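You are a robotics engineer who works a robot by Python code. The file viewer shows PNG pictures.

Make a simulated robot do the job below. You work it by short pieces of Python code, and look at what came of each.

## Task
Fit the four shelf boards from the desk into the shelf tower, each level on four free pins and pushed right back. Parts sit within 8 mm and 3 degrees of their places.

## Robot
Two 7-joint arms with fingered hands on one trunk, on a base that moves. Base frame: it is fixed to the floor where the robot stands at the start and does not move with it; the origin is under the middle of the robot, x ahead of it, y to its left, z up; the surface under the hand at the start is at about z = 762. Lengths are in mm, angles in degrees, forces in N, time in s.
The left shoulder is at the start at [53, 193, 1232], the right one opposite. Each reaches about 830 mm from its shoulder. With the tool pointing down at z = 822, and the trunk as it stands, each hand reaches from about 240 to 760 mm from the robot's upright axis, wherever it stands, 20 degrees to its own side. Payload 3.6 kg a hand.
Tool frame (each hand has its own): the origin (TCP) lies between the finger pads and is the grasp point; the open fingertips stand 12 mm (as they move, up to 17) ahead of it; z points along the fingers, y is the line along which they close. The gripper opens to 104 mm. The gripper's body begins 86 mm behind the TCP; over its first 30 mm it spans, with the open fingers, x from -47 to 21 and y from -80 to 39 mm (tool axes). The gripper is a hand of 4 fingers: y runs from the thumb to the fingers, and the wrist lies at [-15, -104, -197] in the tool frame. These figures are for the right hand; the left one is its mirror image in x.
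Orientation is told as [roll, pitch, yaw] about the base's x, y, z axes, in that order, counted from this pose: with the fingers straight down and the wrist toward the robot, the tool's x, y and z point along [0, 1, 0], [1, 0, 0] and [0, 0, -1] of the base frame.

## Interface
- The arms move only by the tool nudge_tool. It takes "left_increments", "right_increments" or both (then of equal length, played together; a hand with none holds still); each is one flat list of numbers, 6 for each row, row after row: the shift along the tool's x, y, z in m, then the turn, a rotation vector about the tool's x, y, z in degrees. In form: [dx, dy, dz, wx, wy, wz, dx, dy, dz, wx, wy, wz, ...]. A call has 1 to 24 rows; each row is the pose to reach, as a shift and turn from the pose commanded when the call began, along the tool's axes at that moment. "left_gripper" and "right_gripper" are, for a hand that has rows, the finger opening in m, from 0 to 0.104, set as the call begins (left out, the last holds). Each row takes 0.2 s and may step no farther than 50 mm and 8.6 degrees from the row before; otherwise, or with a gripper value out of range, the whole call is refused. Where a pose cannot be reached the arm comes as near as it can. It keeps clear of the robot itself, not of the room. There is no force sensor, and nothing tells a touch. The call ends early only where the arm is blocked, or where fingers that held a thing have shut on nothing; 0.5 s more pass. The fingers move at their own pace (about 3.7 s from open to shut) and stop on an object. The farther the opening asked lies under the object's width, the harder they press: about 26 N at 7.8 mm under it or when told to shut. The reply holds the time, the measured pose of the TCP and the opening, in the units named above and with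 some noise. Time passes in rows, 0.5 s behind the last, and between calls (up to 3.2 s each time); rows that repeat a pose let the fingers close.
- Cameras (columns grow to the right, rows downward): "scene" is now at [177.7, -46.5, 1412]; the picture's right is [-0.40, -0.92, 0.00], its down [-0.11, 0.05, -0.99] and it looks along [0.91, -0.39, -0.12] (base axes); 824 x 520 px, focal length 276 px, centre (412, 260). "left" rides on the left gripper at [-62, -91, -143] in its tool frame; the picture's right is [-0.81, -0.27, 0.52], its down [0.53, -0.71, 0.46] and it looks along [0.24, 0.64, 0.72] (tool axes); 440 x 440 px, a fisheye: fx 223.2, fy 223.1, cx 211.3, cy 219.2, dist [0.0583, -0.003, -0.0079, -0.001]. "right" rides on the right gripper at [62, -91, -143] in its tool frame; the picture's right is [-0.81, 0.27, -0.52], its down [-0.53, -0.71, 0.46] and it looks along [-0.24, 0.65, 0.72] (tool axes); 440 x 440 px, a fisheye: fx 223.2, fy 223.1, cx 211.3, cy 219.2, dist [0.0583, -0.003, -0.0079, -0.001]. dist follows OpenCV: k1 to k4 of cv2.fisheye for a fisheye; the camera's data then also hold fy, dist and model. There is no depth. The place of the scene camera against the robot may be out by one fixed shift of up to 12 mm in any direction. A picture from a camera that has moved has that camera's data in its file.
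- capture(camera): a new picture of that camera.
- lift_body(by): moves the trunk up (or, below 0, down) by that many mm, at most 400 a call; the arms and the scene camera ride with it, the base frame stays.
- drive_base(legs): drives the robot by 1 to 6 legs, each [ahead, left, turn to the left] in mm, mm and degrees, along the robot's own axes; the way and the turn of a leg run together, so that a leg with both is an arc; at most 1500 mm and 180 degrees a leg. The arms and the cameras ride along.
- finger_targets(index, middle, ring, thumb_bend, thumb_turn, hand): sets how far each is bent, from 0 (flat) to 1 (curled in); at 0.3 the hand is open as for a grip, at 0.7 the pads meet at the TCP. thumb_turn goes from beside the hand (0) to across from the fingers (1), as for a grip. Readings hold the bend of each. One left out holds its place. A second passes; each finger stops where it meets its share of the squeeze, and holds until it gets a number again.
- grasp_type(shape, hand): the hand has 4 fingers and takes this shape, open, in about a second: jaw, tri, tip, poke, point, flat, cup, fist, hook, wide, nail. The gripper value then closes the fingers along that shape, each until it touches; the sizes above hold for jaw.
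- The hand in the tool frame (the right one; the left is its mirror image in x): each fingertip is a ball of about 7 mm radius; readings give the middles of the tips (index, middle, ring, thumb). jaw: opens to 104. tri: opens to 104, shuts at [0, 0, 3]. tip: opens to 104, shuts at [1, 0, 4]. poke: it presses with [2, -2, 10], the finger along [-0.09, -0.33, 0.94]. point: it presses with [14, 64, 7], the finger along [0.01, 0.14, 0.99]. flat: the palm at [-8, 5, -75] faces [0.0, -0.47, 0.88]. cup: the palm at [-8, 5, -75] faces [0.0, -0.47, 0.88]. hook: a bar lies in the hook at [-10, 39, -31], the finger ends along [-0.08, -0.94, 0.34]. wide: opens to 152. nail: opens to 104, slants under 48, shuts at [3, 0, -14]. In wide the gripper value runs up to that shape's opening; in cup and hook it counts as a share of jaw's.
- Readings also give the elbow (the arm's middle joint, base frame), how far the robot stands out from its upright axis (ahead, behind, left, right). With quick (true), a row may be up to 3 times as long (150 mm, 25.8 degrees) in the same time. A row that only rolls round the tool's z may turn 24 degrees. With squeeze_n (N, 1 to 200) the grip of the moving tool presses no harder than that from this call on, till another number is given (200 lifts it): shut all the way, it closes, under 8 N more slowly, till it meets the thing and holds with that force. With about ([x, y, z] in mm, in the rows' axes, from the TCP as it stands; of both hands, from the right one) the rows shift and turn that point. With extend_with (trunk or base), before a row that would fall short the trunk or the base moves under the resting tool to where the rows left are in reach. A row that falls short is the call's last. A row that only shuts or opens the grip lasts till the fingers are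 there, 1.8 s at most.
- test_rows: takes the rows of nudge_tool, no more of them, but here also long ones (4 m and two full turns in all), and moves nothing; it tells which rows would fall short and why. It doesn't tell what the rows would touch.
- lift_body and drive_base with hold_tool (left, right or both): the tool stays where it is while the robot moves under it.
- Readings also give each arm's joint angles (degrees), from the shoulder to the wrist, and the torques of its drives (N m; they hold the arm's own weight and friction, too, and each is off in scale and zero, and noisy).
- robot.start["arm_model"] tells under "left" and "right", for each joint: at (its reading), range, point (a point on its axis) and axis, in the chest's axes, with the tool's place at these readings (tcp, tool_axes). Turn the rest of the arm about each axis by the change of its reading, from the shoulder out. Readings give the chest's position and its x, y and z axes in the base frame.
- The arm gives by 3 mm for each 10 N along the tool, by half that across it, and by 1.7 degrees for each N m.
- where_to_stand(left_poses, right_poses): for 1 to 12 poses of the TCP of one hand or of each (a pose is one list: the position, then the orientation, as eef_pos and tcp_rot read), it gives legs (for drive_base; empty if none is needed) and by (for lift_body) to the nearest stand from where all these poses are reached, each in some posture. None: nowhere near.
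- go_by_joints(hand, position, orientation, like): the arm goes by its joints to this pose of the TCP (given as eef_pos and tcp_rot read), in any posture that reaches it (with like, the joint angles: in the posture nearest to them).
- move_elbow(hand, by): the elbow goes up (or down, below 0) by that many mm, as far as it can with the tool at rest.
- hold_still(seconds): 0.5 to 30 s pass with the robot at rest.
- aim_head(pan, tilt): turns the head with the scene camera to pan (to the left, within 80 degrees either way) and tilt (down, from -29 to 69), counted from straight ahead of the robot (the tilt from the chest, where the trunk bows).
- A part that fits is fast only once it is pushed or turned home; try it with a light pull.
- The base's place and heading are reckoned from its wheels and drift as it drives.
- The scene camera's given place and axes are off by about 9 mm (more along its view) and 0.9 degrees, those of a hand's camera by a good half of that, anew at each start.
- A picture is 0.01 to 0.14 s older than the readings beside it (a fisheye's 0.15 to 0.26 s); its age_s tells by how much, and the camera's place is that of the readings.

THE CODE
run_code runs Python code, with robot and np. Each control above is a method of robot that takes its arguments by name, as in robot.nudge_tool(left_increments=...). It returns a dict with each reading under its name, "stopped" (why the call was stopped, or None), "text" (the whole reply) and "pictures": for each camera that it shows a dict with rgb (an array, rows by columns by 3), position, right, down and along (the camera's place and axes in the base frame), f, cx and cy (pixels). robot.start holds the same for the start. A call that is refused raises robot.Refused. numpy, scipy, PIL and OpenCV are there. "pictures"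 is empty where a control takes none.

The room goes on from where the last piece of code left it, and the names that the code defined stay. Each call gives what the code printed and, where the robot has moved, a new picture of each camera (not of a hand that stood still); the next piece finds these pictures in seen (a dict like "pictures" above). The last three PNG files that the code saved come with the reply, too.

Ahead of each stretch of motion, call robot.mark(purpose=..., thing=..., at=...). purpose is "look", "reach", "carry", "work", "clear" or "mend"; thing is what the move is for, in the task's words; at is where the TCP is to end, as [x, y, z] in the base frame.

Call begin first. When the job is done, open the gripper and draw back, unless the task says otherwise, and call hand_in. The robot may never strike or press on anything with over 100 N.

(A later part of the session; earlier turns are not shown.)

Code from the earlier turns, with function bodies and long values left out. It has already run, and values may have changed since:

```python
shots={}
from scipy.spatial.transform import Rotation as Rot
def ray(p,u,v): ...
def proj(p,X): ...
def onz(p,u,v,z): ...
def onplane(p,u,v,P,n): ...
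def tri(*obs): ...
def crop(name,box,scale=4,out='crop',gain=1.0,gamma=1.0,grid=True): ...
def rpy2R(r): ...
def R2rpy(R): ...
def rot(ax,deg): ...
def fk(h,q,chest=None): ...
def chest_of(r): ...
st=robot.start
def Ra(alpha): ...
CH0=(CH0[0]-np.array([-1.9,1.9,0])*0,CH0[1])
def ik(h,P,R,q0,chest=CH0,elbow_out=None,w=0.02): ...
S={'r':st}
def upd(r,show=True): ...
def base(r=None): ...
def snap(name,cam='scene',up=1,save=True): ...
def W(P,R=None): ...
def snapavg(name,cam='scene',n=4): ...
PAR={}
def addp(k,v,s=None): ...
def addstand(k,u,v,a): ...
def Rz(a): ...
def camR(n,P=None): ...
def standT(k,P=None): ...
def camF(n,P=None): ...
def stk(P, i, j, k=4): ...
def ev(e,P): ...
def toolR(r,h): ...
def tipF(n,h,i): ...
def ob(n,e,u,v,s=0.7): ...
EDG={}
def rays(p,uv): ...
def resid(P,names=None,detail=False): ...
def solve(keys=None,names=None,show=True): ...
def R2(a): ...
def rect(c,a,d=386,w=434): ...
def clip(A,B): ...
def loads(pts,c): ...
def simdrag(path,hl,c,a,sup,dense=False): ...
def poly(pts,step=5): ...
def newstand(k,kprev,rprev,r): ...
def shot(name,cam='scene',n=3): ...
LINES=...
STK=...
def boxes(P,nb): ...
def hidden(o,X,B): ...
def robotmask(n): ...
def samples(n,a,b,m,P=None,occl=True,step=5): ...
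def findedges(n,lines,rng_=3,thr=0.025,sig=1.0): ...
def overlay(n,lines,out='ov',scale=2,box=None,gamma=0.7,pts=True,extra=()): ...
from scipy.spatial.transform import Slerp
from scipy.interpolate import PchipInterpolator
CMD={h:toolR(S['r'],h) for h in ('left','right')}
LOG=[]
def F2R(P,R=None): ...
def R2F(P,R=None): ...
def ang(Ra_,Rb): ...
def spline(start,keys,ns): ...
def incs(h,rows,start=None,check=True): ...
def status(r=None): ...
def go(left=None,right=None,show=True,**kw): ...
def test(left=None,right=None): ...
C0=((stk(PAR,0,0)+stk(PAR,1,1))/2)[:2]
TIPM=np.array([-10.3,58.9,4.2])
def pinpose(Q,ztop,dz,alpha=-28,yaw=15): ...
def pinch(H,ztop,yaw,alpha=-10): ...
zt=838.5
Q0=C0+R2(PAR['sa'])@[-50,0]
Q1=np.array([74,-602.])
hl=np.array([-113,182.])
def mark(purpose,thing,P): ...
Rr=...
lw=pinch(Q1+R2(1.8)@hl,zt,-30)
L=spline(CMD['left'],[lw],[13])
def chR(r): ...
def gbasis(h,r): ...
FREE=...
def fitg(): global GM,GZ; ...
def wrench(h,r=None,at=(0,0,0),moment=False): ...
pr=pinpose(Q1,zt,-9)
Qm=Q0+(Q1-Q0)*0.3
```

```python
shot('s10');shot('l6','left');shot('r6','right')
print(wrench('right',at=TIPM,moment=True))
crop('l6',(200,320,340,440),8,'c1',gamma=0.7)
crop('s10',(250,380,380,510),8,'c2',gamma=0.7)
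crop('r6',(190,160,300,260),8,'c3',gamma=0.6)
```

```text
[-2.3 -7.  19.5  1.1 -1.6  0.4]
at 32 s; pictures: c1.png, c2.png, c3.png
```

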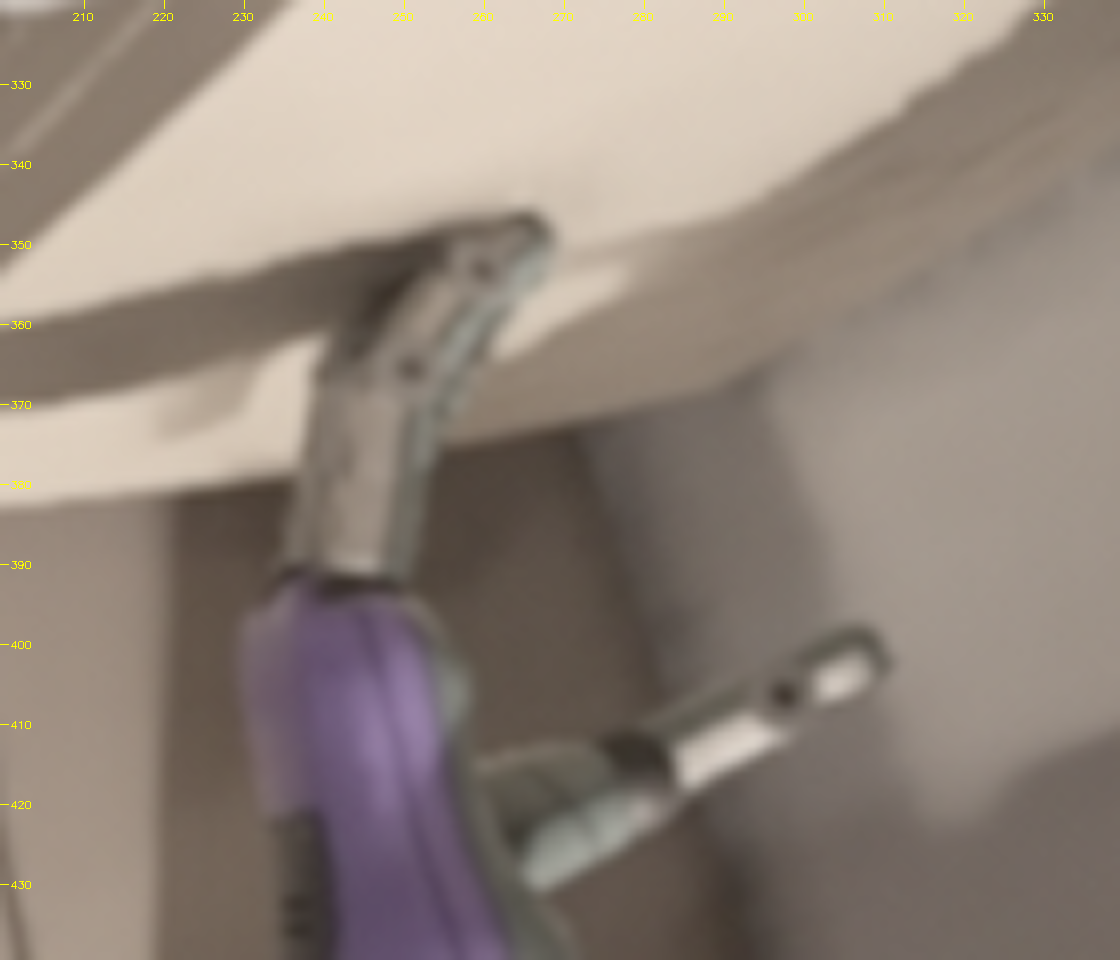

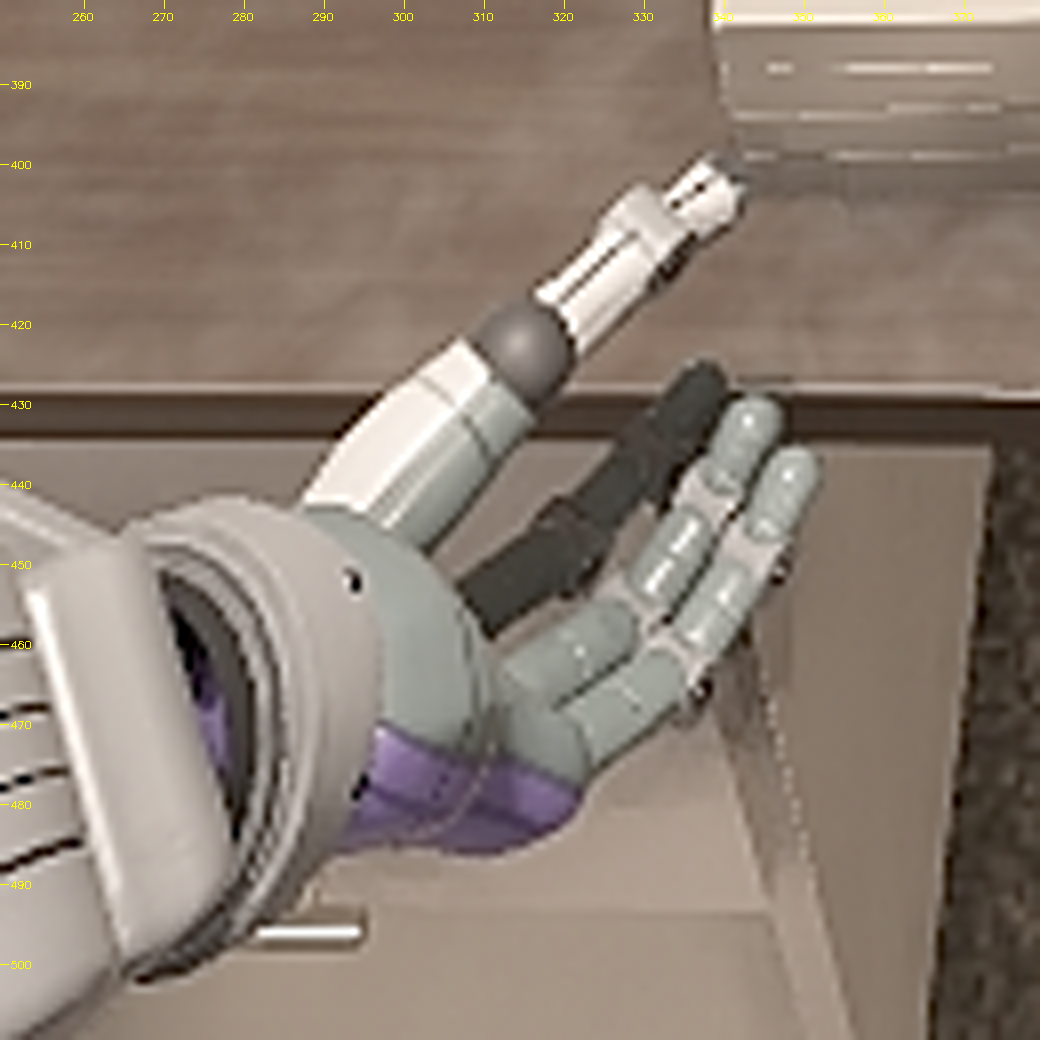

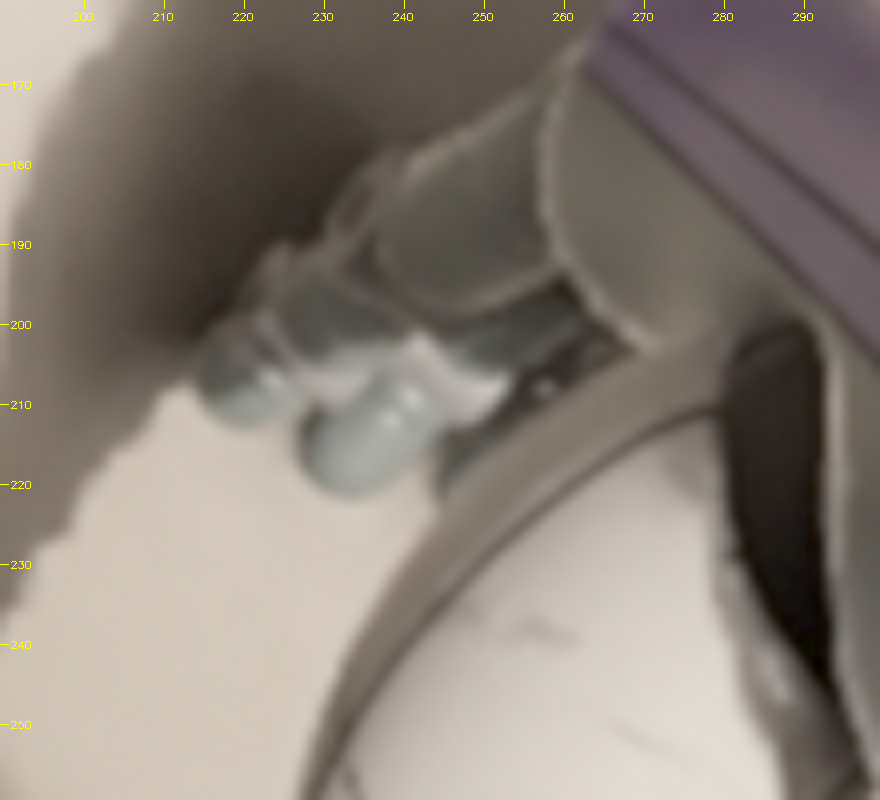

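```python
r=S['r'];h='right'
P,R,pts,ax=fk(h,r[h+'_joint angles'],chR(r)); x=P+R@TIPM
tau=np.array(r[h+'_joint torques'])-gbasis(h,r)@GM-GZ[h]
J=-np.cross(ax,(x-pts)/1000)
with np.printoptions(precision=3):
    print(tau); print(J); print(J@[5,-2.7,18.1]); print(GZ)
    r0=LOG[-2]; print(np.array(r0[h+'_joint torques'])-gbasis(h,r0)@GM-GZ[h])
c=robot.capture(camera='scene'); print([k for k in c], c['text'][:300])
```

```text
[-13.492  -3.174  -4.422  -3.721   2.031  -2.181   0.156]
[[-0.388  0.001 -0.613]
 [-0.116  0.725  0.072]
 [-0.16  -0.011 -0.257]
 [ 0.029 -0.355 -0.233]
 [ 0.15  -0.19   0.048]
 [-0.178 -0.164 -0.092]
 [ 0.006 -0.008  0.002]]
[-13.028  -1.239  -5.423  -3.121   2.129  -2.112   0.091]
{'left': array([-0.095, -0.109, -0.04 ,  0.289, -0.018, -0.07 ,  0.11 ]), 'right': array([-0.334,  1.738, -0.918,  0.729, -0.006,  0.015,  0.048])}
[-7.858 -0.039 -1.79  -3.136  0.39  -0.898 -0.015]
['stopped', 'text', 'taken', 'pictures'] taken
at 32 s; pictures: none, as the robot has not moved
```

```python
c=camR('l6'); P,R=toolR(S['r'],'right')
for nm,(X,Y,x) in dict(tip=(525,237,6),DIP=(485,268,14),PIP=(410,367,16),MCP=(345,585,14),fin_in=(408,565,8),fin_out=(285,565,8),bulge=(468,690,-5),palm=(440,690,15),palm2=(470,770,12),palm3=(500,850,12),belly0=(490,757,0),belly1=(570,742,0),ball=(632,765,0),ballin=(625,732,0),IP=(786,694,6),ttip=(860,655,0),tin=(850,627,0),tout=(540,888,0),back=(240,660,-5)).items():
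    Xw=onplane(c,200+X/8-.5,320+Y/8-.5,P+R[:,0]*x,R[:,0]); print(nm,R.T@(Xw-P))
```

```text
tip [ 6.  59.7 20.2]
DIP [14.  60.6 11.5]
PIP [ 16.   54.6 -18.5]
MCP [ 14.   27.5 -64.1]
fin_in [  8.   22.4 -53. ]
fin_out [  8.   39.1 -73.1]
bulge [ -5.   -3.9 -66.4]
palm [ 15.   -2.8 -63.6]
palm2 [ 12.  -19.3 -71.6]
palm3 [ 12.  -36.1 -78.6]
belly0 [  0.  -17.9 -70.8]
belly1 [  0.  -27.3 -56.4]
ball [  0.  -40.1 -50.3]
ballin [  0.  -34.1 -46.5]
IP [  6.  -56.2 -11.9]
ttip [ -0.  -61.8   3.9]
tin [ -0.  -55.8   7. ]
tout [ -0.  -44.9 -82. ]
back [ -5.   30.4 -97. ]
at 32 s; pictures: none, as the robot has not moved
```

```python
for nm,(X,Y,x) in dict(tip=(525,237,-28),DIP=(485,268,-36),PIP=(410,367,-38),MCP=(345,585,-34),fin_in=(408,565,-34),fin_out=(315,565,-34),bulge=(468,690,5),palm=(440,690,-40),palm2=(470,770,-35),palm3=(500,850,-30),belly0=(490,757,0),belly1=(570,742,0),ball=(632,765,0),ballin=(625,732,0),IP=(786,694,-9),ttip=(860,655,0),tin=(850,627,0),tout=(540,888,0),back=(240,660,-5)).items():
    Xw=onplane(c,200+X/8-.5,320+Y/8-.5,P+R[:,0]*x,R[:,0]); print(nm,R.T@(Xw-P))
print(R.T@(c['position']-P))
P,R=toolR(S['r'],'left'); c=camR('s10'); cl=camR('l6')
for nm,a,b in [('ball',(250+525/8-.5,380+350/8-.5),(183,298)),('ttip',(250+708/8-.5,380+190/8-.5),(221,305))]:
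    X,e=tri((c,*a),(cl,*b)); print(nm,R.T@(X-P),e)
print(R.T@(c['position']-P))
for nm,(X,Y,x) in dict(rtip=(795,470,27),rDIP=(765,555,28),rPIP=(690,670,30),rbase=(590,745,32),mtip=(755,420,11),mPIP=(640,620,11),itip=(705,385,-6),iPIP=(565,540,-10)).items():
    Xw=onplane(c,250+X/8-.5,380+Y/8-.5,P+R[:,0]*x,R[:,0]); print(nm,R.T@(Xw-P))
crop('l6',(90,150,260,340),6,'c1',gamma=0.7)
```

```text
tip [-28.   59.1   0.6]
DIP [-36.   59.6 -15.8]
PIP [-38.   54.4 -43.6]
MCP [-34.   30.6 -81. ]
fin_in [-34.   25.7 -69.2]
fin_out [-34.   37.  -82.8]
bulge [  5.   -5.4 -62.8]
palm [-40.    4.9 -83. ]
palm2 [-35.  -10.6 -87.4]
palm3 [-30.  -26.6 -91.9]
belly0 [  0.  -17.9 -70.8]
belly1 [  0.  -27.3 -56.4]
ball [  0.  -40.1 -50.3]
ballin [  0.  -34.1 -46.5]
IP [ -9.  -52.  -19.4]
ttip [ -0.  -61.8   3.9]
tin [ -0.  -55.8   7. ]
tout [ -0.  -44.9 -82. ]
back [ -5.   30.4 -97. ]
[-378.2   52.9 -202.2]
ball [ -2.8 -44.1 -50.6] [1.3, 1.3]
ttip [ -0.1 -39.4   1.1] [0.3, 0.3]
[ 265.  -491.6 -278. ]
rtip [27.  34.8  1.4]
rDIP [ 28.   50.1 -10. ]
rPIP [ 30.   53.3 -37. ]
rbase [ 32.   32.5 -68.5]
mtip [11.  34.1  5.2]
mPIP [ 11.   57.1 -33.5]
itip [-6.  35.5  6. ]
iPIP [-10.   43.3 -36. ]
at 32 s; pictures: c1.png
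```

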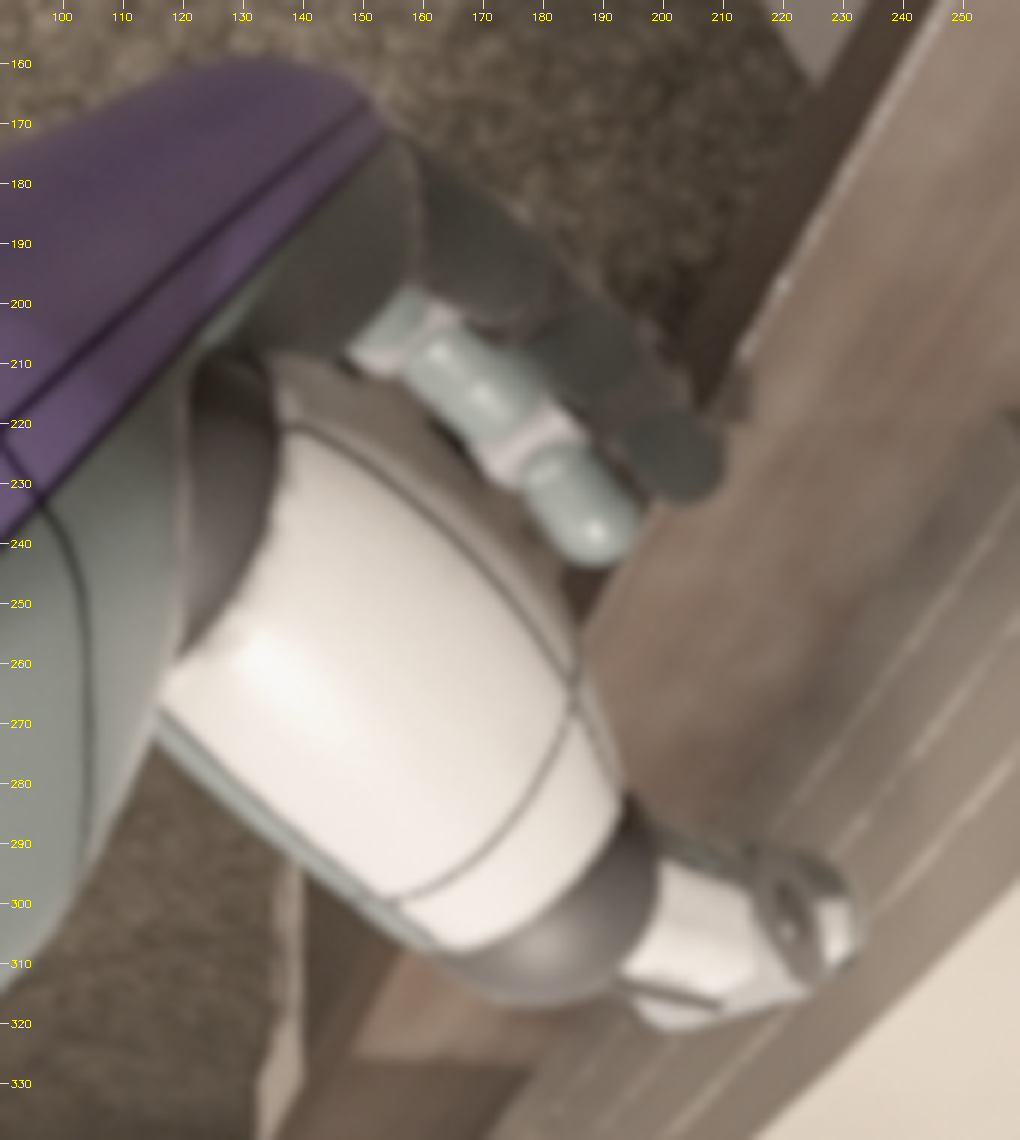

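```python
AX=np.array([0,0.6,0.8])
def Rroll(p,rho,yaw=15): return Rz(yaw)@Ra(36.87-p)@rot(AX,rho)
TIPF=np.array([-11,100,-17.])
def pin2(Q,ztop,dz,p=75,rho=180,yaw=15):
    R=Rroll(p,rho,yaw); return F2R(np.r_[Q,ztop+7+dz]-R@TIPF,R)
WR={'right':np.array([-15,-104,-197.]),'left':np.array([15,-104,-197.])}
def wristof(h,pose): return pose[0]+pose[1]@WR[h]
q=S['r']['right_joint angles']
for sg in (1,-1):
    R=F2R([0,0,0],Rroll(65,sg*30))[1]; print(sg,ik('right',wristof('right',CMD['right'])-R@WR['right'],R,q)[0])
end=pin2(Q0,zt,15); print(wristof('right',CMD['right']),wristof('right',end),ik('right',*end,[80,13,-59,62,42,-70,20]))
```

```text
1 [  76.8   11.6  -53.    62.2   37.   -72.2 -126.7]
-1 [  95.7   17.4  -92.2   62.2   63.9  -56.2 -172. ]
[ 561.   -76.2 1073.8] [ 572.8  -96.2 1103.5] (array([ 82. ,  15.2, -57. ,  62.6,  47.6, -81.8,  22.4]), np.float64(0.0013043556475860576))
at 32 s; pictures: none, as the robot has not moved
```

```python
def wspline(h,keys,ns,start=None):
    "like spline, but the wrist point runs on the smooth path"
    st_=start or CMD[h]; f=lambda k:(wristof(h,k),k[1])
    return [(p-R@WR[h],R) for p,R in spline(f(st_),[f(k) for k in keys],ns)]
def wkey(h,w,R): return (np.array(w,float)-R@WR[h],R)
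w0=wristof('right',CMD['right']); w1=wristof('right',end)
RF=lambda R:F2R([0,0,0],R)[1]
rows=wspline('right',[wkey('right',w0+[0,0,28],CMD['right'][1]),wkey('right',w1+[0,0,3],RF(Rroll(70,90))),end],[1,11,11])
print([round((p+R@TIPM)[2]-7-zt) for p,R in rows],[round((p+R@[0,-59,2])[2]-7-zt) for p,R in rows])
mark('mend','top shelf board: put the finger pads on it',end[0])
r=go(None,rows,show=False); FREE.append(('right',r))
def fingers(h,f=None,show=True,**kw):
    if f is not None: kw.update(index=f,middle=f,ring=f)
    r=upd(robot.finger_targets(hand=h,**kw),False); LOG.append(r)
    if show: print(h,r['stopped'],r[h+'_bend'],r[h+'_fingertips'],r[h+'_width'])
    return r
r=fingers('right',0.04); status()
```

```text
[18, 18, 18, 18, 18, 18, 17, 17, 17, 17, 16, 16, 16, 16, 16, 15, 15, 14, 14, 13, 12, 12, 11] [123, 122, 120, 117, 114, 110, 106, 101, 96, 91, 86, 81, 77, 73, 70, 67, 64, 62, 60, 58, 57, 57, 57]
right None [0.24, 0.08, 0.04, 0.24, 0.98] [[7.6, 65.9, -0.2], [-11.0, 94.9, -9.7], [-32.2, 93.9, -20.3], [0.3, -59.5, 2.6]] 110.9
t 38.7 stopped: None base [-195.0, -532.3, -12.3] chest [-159.8, -539.2, 1239.7]
  l F [ -45.4 -424.2  828.8] err [-0.7 -0.6 -0.2] [0.3 0.1 0.1] w 55.8 [0.49, 0.48, 0.48, 0.49, 1.0] 
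      q [35.0, 50.8, -50.8, 115.3, 20.0, -43.5, -148.4] tau [7.89, 5.39, 5.12, 5.08, -0.29, 0.49, 0.12] 
      tips [[-6.0, 35.3, 4.8], [11.2, 35.0, 4.2], [26.9, 36.1, -0.1], [0.4, -35.7, 3.4]]
  r F [  75.3 -638.2  881.5] err [-0.  -0.9 -0.5] [ 0.1  0.2 -0. ] w 110.9 [0.24, 0.08, 0.04, 0.24, 0.98] 
      q [69.2, -0.3, -19.9, 62.9, 14.1, -92.8, 3.6] tau [16.51, -1.74, 1.49, 7.51, 0.02, 0.38, 0.04] 
      tips [[7.6, 65.9, -0.2], [-11.0, 94.9, -9.7], [-32.2, 93.9, -20.3], [0.3, -59.5, 2.6]]
at 39 s; pictures: scene, right
```

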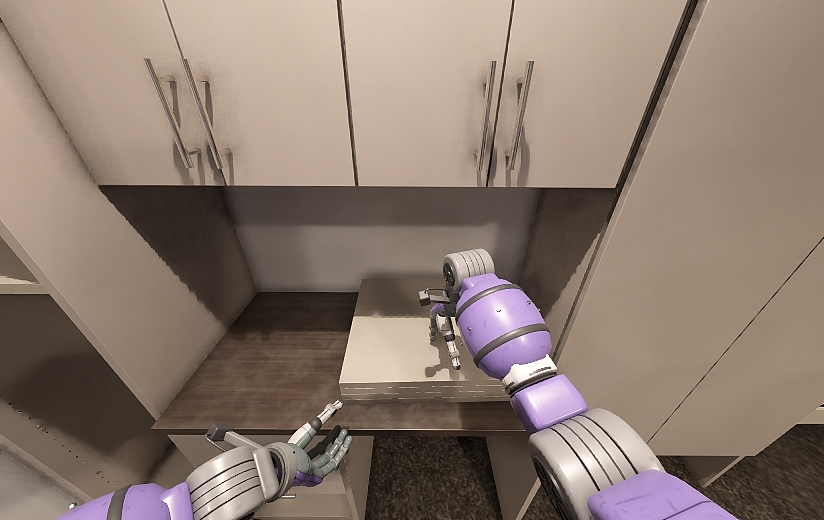

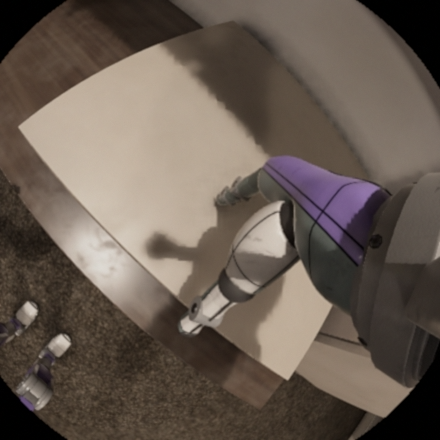

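```python
shot('r7','right');shot('l7','left')
crop('r7',(190,140,300,250),8,'c1',gamma=0.6); crop('l7',(150,300,340,440),6,'c2',gamma=0.7)
P,R=toolR(S['r'],'right')
print(proj(camR('r7'),P+np.array([[7.6,65.9,-0.2],[12,96,-15],[-11,95,-9.7],[-11,100,-14],[-32,94,-20]])@R.T))
t=robot.test_rows(right_increments=[0,0,0,0,0,0]); print(t['text'],list(t))
o,B=base(); print(o+(P+np.array(S['r']['right_fingertips'])@R.T)@B.T)
```

```text
[[224.1 195.4]
 [235.2 167.2]
 [248.9 183.1]
 [252.  178.2]
 [269.5 189.6]]
every row is in reach
right fingertips at the last pose, as now bent (base frame): [[427.0, -722.0, 857.0], [460.0, -740.0, 855.0], [462.0, -761.0, 865.0], [310.0, -735.0, 902.0]] ['stopped', 'text', 'every row is in reach', 'right fingertips at the last pose, as now bent (base frame)', 'pictures']
[[ 427.2 -722.9  857. ]
 [ 458.4 -740.2  854.9]
 [ 462.3 -761.3  865. ]
 [ 310.3 -735.3  901.4]]
at 39 s; pictures: scene, c1.png, c2.png
```

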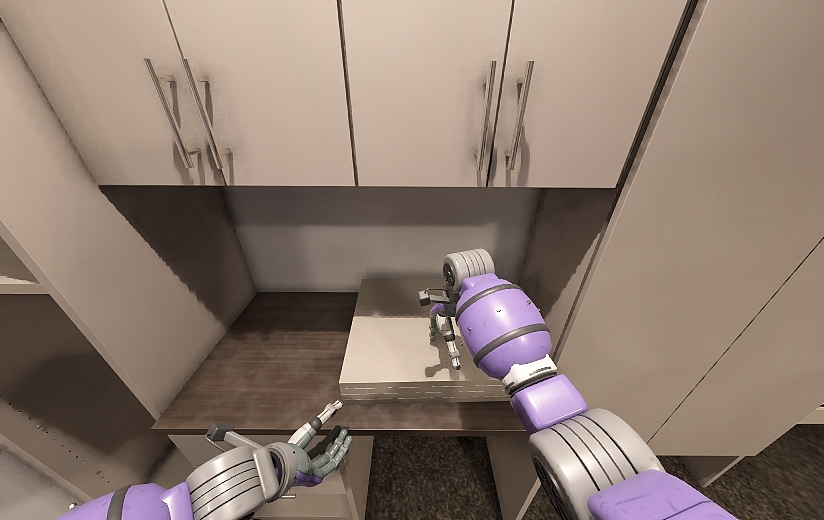

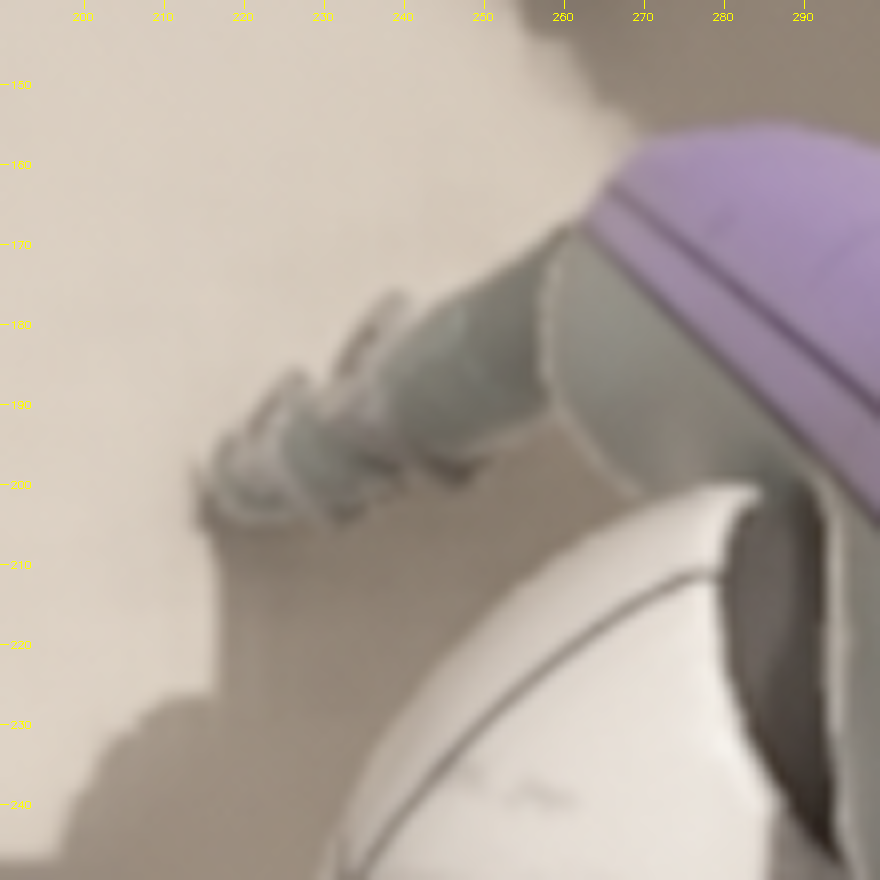

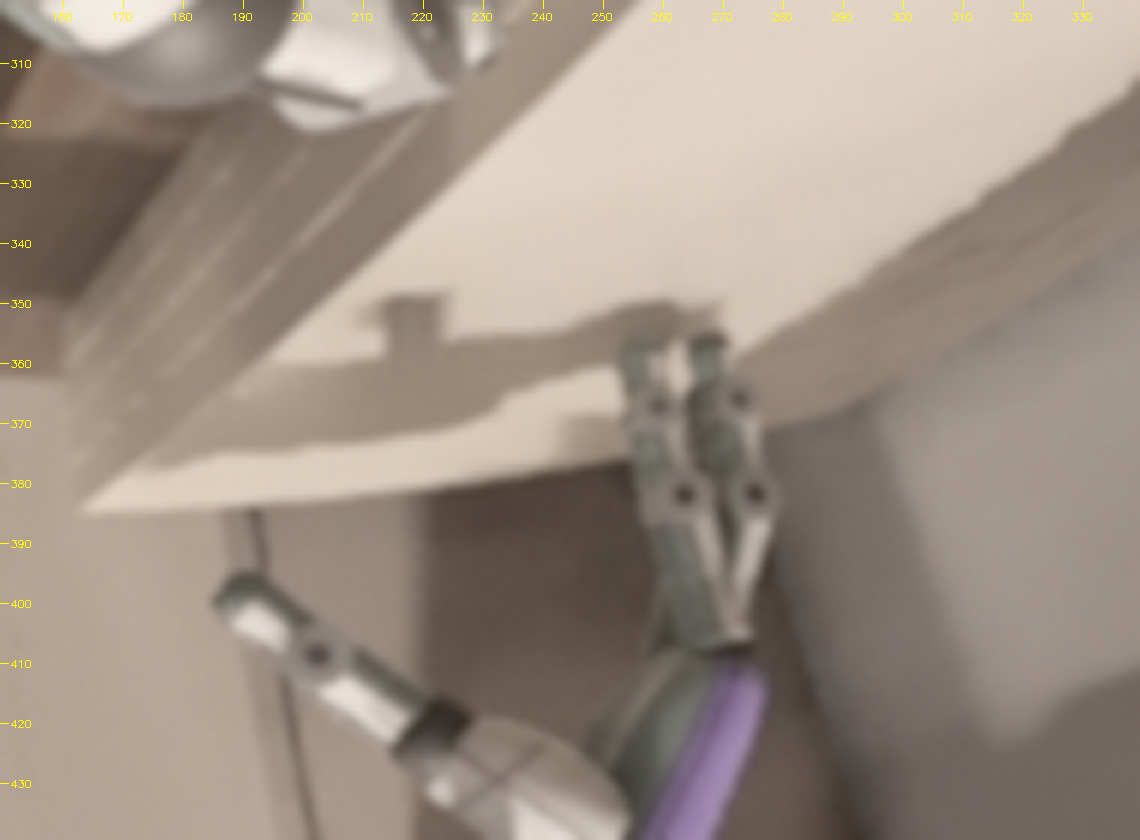

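```python
r=fingers('right',index=0.04,middle=0.0,ring=0.06); print(r['text'][:200], r['t'])
print(robot.test_rows(right_increments=[0,0,0,0,0,0])['text'])
```

```text
right None [0.11, 0.0, 0.06, 0.31, 0.99] [[9.5, 83.6, -10.9], [-11.1, 106.0, -18.7], [-31.6, 90.8, -16.8], [-0.2, -59.4, 2.0]] 128.9
t: 40.0
left_eef_pos: [295.2, -498.1, 828.8]
left_tcp_rot: [-1.2, 79.7, 136.3]
left_width: 55.8
left_shape: jaw
left_bend: [0.49, 0.48, 0.48, 0.49, 1.0]
left_fingertips: [[-6.0, 35.3, 4.8], [11.2, 35. 40.0
every row is in reach
right fingertips at the last pose, as now bent (base frame): [[448.0, -719.0, 860.0], [472.0, -739.0, 859.0], [458.0, -761.0, 863.0], [311.0, -735.0, 901.0]]
at 40 s; pictures: scene, right
```

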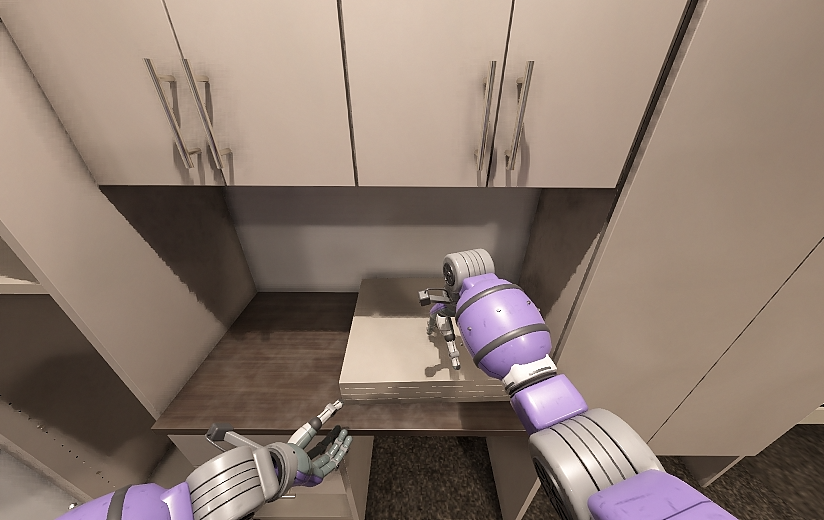

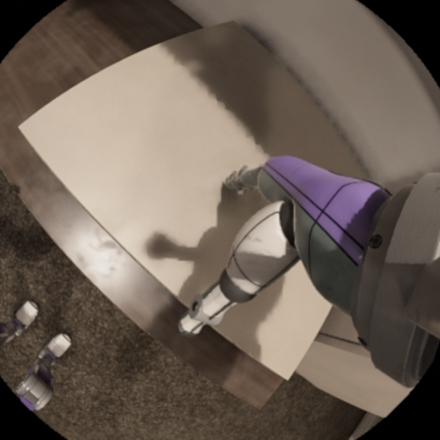

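```python
mark('work','pull the top shelf board out',pin2(Q1,zt,-10)[0])
r=upd(robot.move_elbow(hand='right',by=90),False); status(); FREE.append(('right',r)); fitg()
tp=np.array(r['right_fingertips'])[:3]; P,R=toolR(r,'right'); hz=(P+tp@R.T)[:,2]; print(hz)
TIPF=tp[hz.argmin()].copy()
Qs=R2F(CMD['right'][0]+CMD['right'][1]@TIPF)[:2]; print(Qs,Q0)
Qm=Qs+(Q1-Q0)*0.35
r=go(None,spline(CMD['right'],[pin2(Qs,zt,-10),pin2(Qm,zt,-13)],[3,3]))
print(wrench('right',at=TIPF))
```

```text
t 41.7 stopped: None base [-195.0, -532.3, -12.3] chest [-159.6, -539.2, 1239.3]
  l F [ -45.4 -424.1  828.6] err [-0.7 -0.5 -0.4] [0.3 0.1 0.1] w 55.8 [0.49, 0.48, 0.48, 0.49, 1.0] 
      q [35.1, 50.8, -50.8, 115.4, 20.0, -43.6, -148.3] tau [7.59, 5.15, 5.09, 5.28, -0.28, 0.42, 0.11] 
      tips [[-6.0, 35.3, 4.8], [11.2, 35.0, 4.2], [26.9, 36.1, -0.1], [0.4, -35.7, 3.4]]
  r F [  76.3 -638.6  881.2] err [ 1.  -1.3 -0.8] [ 0.1  0.2 -0. ] w 140.7 [0.01, 0.0, 0.06, 0.31, 0.99] 
      q [91.1, 19.1, -76.5, 62.8, 62.6, -73.1, 28.3] tau [17.14, 1.12, 5.02, 3.15, -0.15, 0.29, 0.0] 
      tips [[10.8, 93.6, -21.2], [-11.1, 106.0, -18.7], [-31.6, 90.8, -16.8], [-0.2, -59.4, 2.0]]
[1.57, -0.05, 1.32, 0.25, 1.65] rms 1.33
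[865.8 858.8 862.7]
[ 179.9 -620.8] [ 173.9 -622.3]
t 43.4 stopped: None base [-194.9, -532.3, -12.3] chest [-160.2, -538.6, 1239.2]
  l F [ -45.9 -424.3  828.9] err [-1.2 -0.7 -0.1] [0.3 0.1 0.1] w 55.8 [0.49, 0.48, 0.48, 0.49, 1.0] 
      q [35.1, 50.9, -50.8, 115.5, 20.0, -43.6, -148.3] tau [8.04, 5.62, 5.11, 5.09, -0.31, 0.46, 0.1] 
      tips [[-6.0, 35.3, 4.8], [11.2, 35.0, 4.2], [26.9, 36.1, -0.1], [0.4, -35.7, 3.4]]
  r F [  46.  -631.4  858. ] err [ 5.7 -1.2  3.4] [ 0.5 -2.2 -0.3] w 140.8 [0.01, 0.0, 0.06, 0.31, 0.99] 
      q [88.0, 23.4, -78.9, 73.7, 58.2, -71.0, 36.8] tau [10.11, 0.3, 2.47, 2.64, 0.94, -0.51, -0.03] 
      tips [[10.8, 93.6, -21.2], [-8.7, 110.4, -24.5], [-30.9, 91.3, -18.2], [-0.6, -60.1, 1.6]]
[ 0.5 -2.  10.1 -0.   0.   0. ]
at 43 s; pictures: scene, right
```

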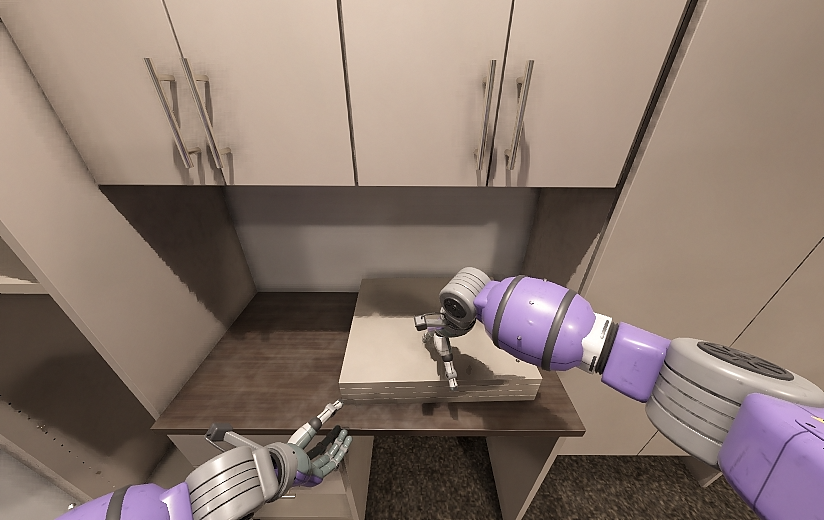

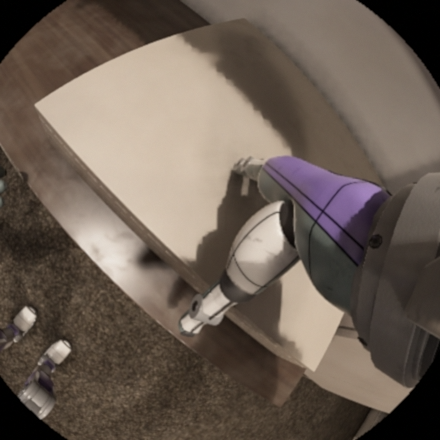

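```python
def dtau(h,r,r0): return np.array(r[h+'_joint torques'])-gbasis(h,r)@GM-(np.array(r0[h+'_joint torques'])-gbasis(h,r0)@GM)
r=S['r'];h='right'
P,R,pts,ax=fk(h,r[h+'_joint angles'],chR(r)); x=P+R@[-14,106,-22]-[0,0,7]
J=-np.cross(ax,(x-pts)/1000)
with np.printoptions(precision=3):
    print(dtau(h,r,FREE[-1][1])); print(np.array(r[h+'_joint torques'])-gbasis(h,r)@GM-GZ[h]); print(J.T)
    for hh,rr in FREE: print(hh,np.array(rr[hh+'_joint torques'])-gbasis(hh,rr)@GM-GZ[hh])
shot('r8','right');shot('l8','left');shot('s11')
crop('l8',(150,300,340,440),6,'c2',gamma=0.7)
overlay('l8',STK,'c1',scale=3,box=(120,190,440,440))
```

```text
[-6.039 -1.02  -3.061 -0.576  1.15  -0.803 -0.03 ]
[-6.917 -1.247 -3.134 -0.323  1.126 -0.798 -0.065]
[[-0.394 -0.122 -0.207  0.166  0.18  -0.148 -0.016]
 [ 0.001  0.724 -0.101 -0.41  -0.147 -0.207  0.058]
 [-0.617  0.055 -0.359 -0.137  0.079 -0.111 -0.001]]
left [-0.135  0.137 -0.092  0.01  -0.012 -0.022  0.056]
left [-0.115  0.057 -0.103  0.02   0.008 -0.022  0.046]
left [-0.059  0.206  0.102 -0.041  0.003 -0.013  0.001]
left [-0.169  0.423 -0.006  0.228  0.012  0.006  0.001]
right [ 0.523  2.157 -0.542 -0.014  0.045  0.047  0.043]
right [ 0.493  2.137 -0.342 -0.094  0.055  0.027  0.053]
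right [-0.332 -0.353 -0.219  0.247 -0.087 -0.008 -0.042]
right [-0.244 -0.502 -0.172  0.227 -0.058 -0.04   0.058]
left [ 0.389 -0.948  0.099  0.087 -0.024 -0.026  0.006]
right [-0.04  -1.936  0.56   0.231  0.079 -0.026 -0.044]
right [-0.879 -0.227 -0.073  0.254 -0.024  0.005 -0.035]
at 43 s; pictures: c2.png, c1.png
```

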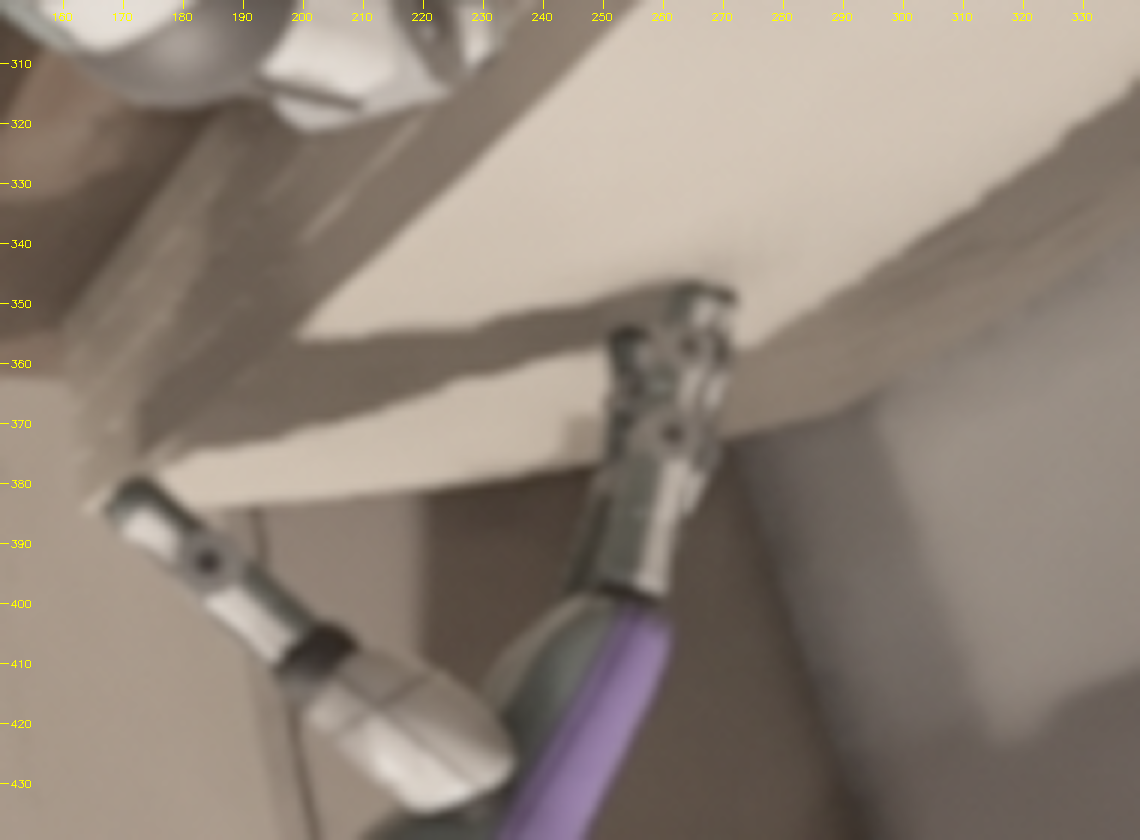

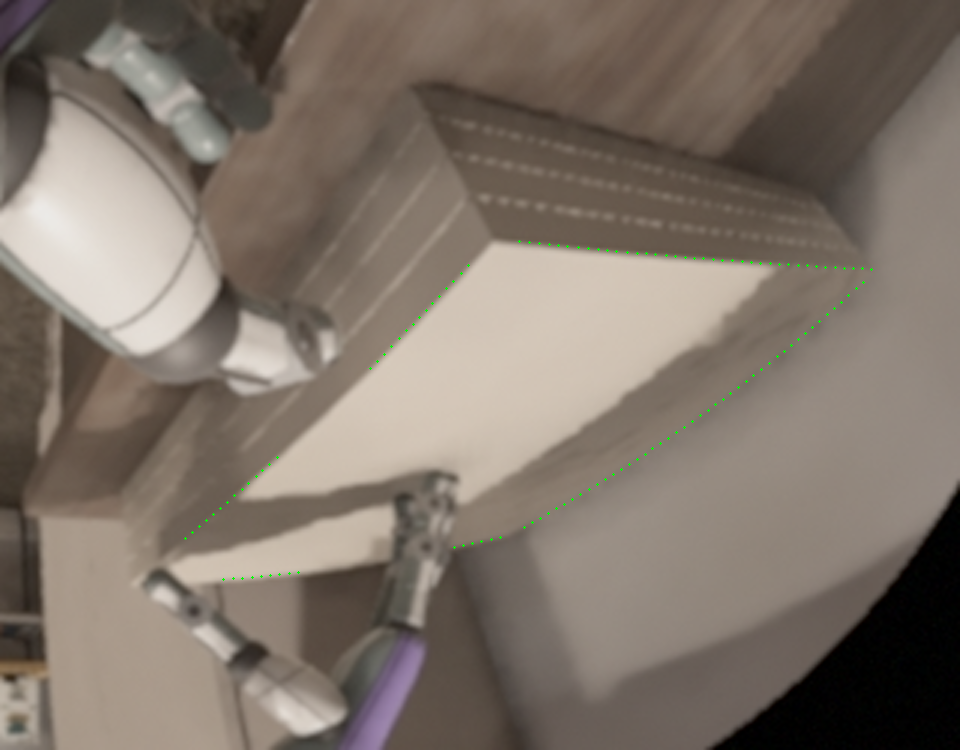

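```python
TH=np.array([0,-59.4,2.])
def pin3(Q,ztop,dz,p=56,yaw=10):
    R=Rroll(p,180,yaw); return F2R(np.r_[Q,ztop+7+dz]-R@TH,R)
T0=np.array([108,-618.]); T1=T0+(Q1-Q0)
print(ik('right',*pin3(T0,zt,0),S['r']['right_joint angles']))
rows=spline(CMD['right'],[(CMD['right'][0]+[5,0,25],CMD['right'][1]),pin3(T0,zt,10),pin3(T0,zt,-12),pin3(T0+(T1-T0)*.35,zt,-13)],[1,4,2,3])
print([round((p+R@[-11,106,-19])[2]-7-zt) for p,R in rows],[round((p+R@TH)[2]-7-zt) for p,R in rows])
mark('mend','pull the top shelf board out with the thumb pad',pin3(T1,zt,-13)[0])
r=go(None,rows); print(wrench('right',at=TH))
```

```text
(array([ 89.1,   8.3, -79. ,  42.1,  51.4, -47.9,  32.4]), np.float64(0.01425374802287825))
[12, 19, 22, 22, 23, 10, 1, 0, 0, 0] [54, 47, 36, 23, 10, -3, -12, -13, -13, -13]
t 45.8 stopped: None base [-194.9, -532.3, -12.3] chest [-160.5, -538.5, 1239.3]
  l F [ -44.2 -425.1  828.2] err [ 0.5 -1.4 -0.8] [ 0.3  0.2 -0. ] w 55.8 [0.49, 0.48, 0.48, 0.49, 1.0] 
      q [35.1, 50.9, -50.8, 115.4, 20.0, -43.6, -148.4] tau [8.24, 5.65, 5.2, 5.35, -0.34, 0.38, 0.14] 
      tips [[-6.0, 35.3, 4.8], [11.2, 35.0, 4.2], [26.9, 36.1, -0.1], [0.4, -35.7, 3.4]]
  r F [ 132.6 -599.7  840.6] err [1.  0.9 9.1] [-0.3  1.   0.2] w 141.8 [0.01, 0.0, 0.01, 0.29, 1.0] 
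      q [86.8, 13.7, -79.2, 56.4, 45.7, -53.4, 41.1] tau [4.37, -1.22, -0.39, 1.37, 1.0, -0.97, 0.02] 
      tips [[10.3, 94.4, -21.8], [-10.5, 105.8, -20.0], [-32.1, 95.8, -20.6], [-5.2, -60.6, 1.0]]
[ 7.9 -1.5 18.9  0.  -0.   0. ]
at 46 s; pictures: scene, right
```

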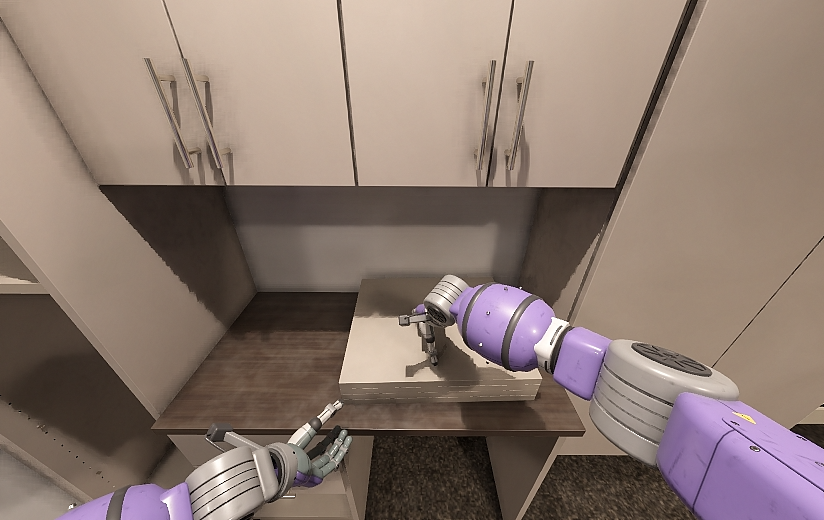

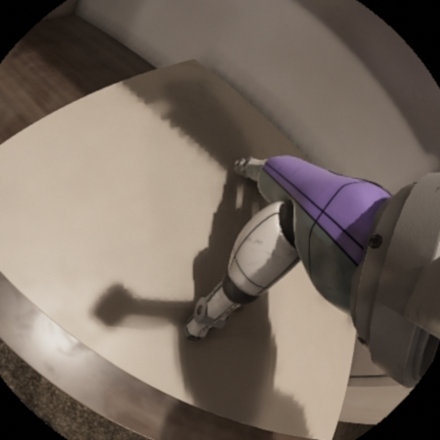

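```python
shot('r9','right');shot('l9','left');shot('s12')
print('change',np.abs(shots['l9']['rgb']-shots['l5']['rgb'])[230:290,250:400].max())
for n in ('r5','r7','r8','l5','s9'): EDG[n]=findedges(n,{**LINES,**STK},2.5,sig=1.2)
solve()
overlay('r8',{**LINES,**STK},'c1',scale=4,box=(60,0,380,200),gamma=0.5,pts=False)
overlay('r5',{**LINES,**STK},'c2',scale=4,box=(100,260,380,440),gamma=0.5,pts=False)
crop('l9',(150,300,340,440),6,'c3',gamma=0.7)
```

```text
change 28.0
cost 290 n 4197 scene_rx -1.00±0.03, scene_tx 6.01±0.53, scene_ry 0.22±0.03, scene_ty 6.24±0.50, scene_rz -0.22±0.02, scene_tz -0.17±0.48, left_rx -0.52±0.04, left_tx 2.00±0.26, left_ry 0.39±0.04, left_ty -1.13±0.32, left_rz 0.03±0.04, left_tz -0.14±0.61, right_rx -0.59±0.04, right_tx 0.61±0.35, right_ry 0.07±0.04, right_ty 2.24±0.31, right_rz 0.24±0.04, right_tz -6.33±0.37, shx -2.30±0.63, shy 6.18±0.57, shz 0.87±0.82, fs -0.11±0.10, W 389.62±0.60, t 18.25±0.20, D 443.34±1.08, us 4.27±0.65, z1 1108.39±0.68, tb 19.67±0.08, z2 1603.08±0.97, z0 152.27±2.04, uf 11.73±0.79, ud -28.31±0.34, vd -931.42±0.84, Dw 438.33±0.87, uc 136.22±1.46, zc 1224.22±0.53, pf 46.78±0.89, pb 392.54±1.56, pl 12.00±0.56, p4 1348.35±0.75, p3 875.19±1.49, p2 623.72±2.42, p1 367.02±3.32, su 24.92±0.36, sv -408.97±0.59, sa 1.71±0.05, bw 437.36±0.45, bd 387.00±0.62, zd 760.67±0.36, uA -446.43±0.36, vA -0.22±0.44, aA 12.51±0.04, uB -747.41±0.41, vB -38.41±0.73, aB 0.03±0.05, uC -515.23±0.38, vC -564.23±0.73, aC 0.35±0.04, g1 -245.00±50.00, g2 -472.00±50.00, g3 -698.00±50.00, us2 3.90±0.90
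at 46 s; pictures: c1.png, c2.png, c3.png
```

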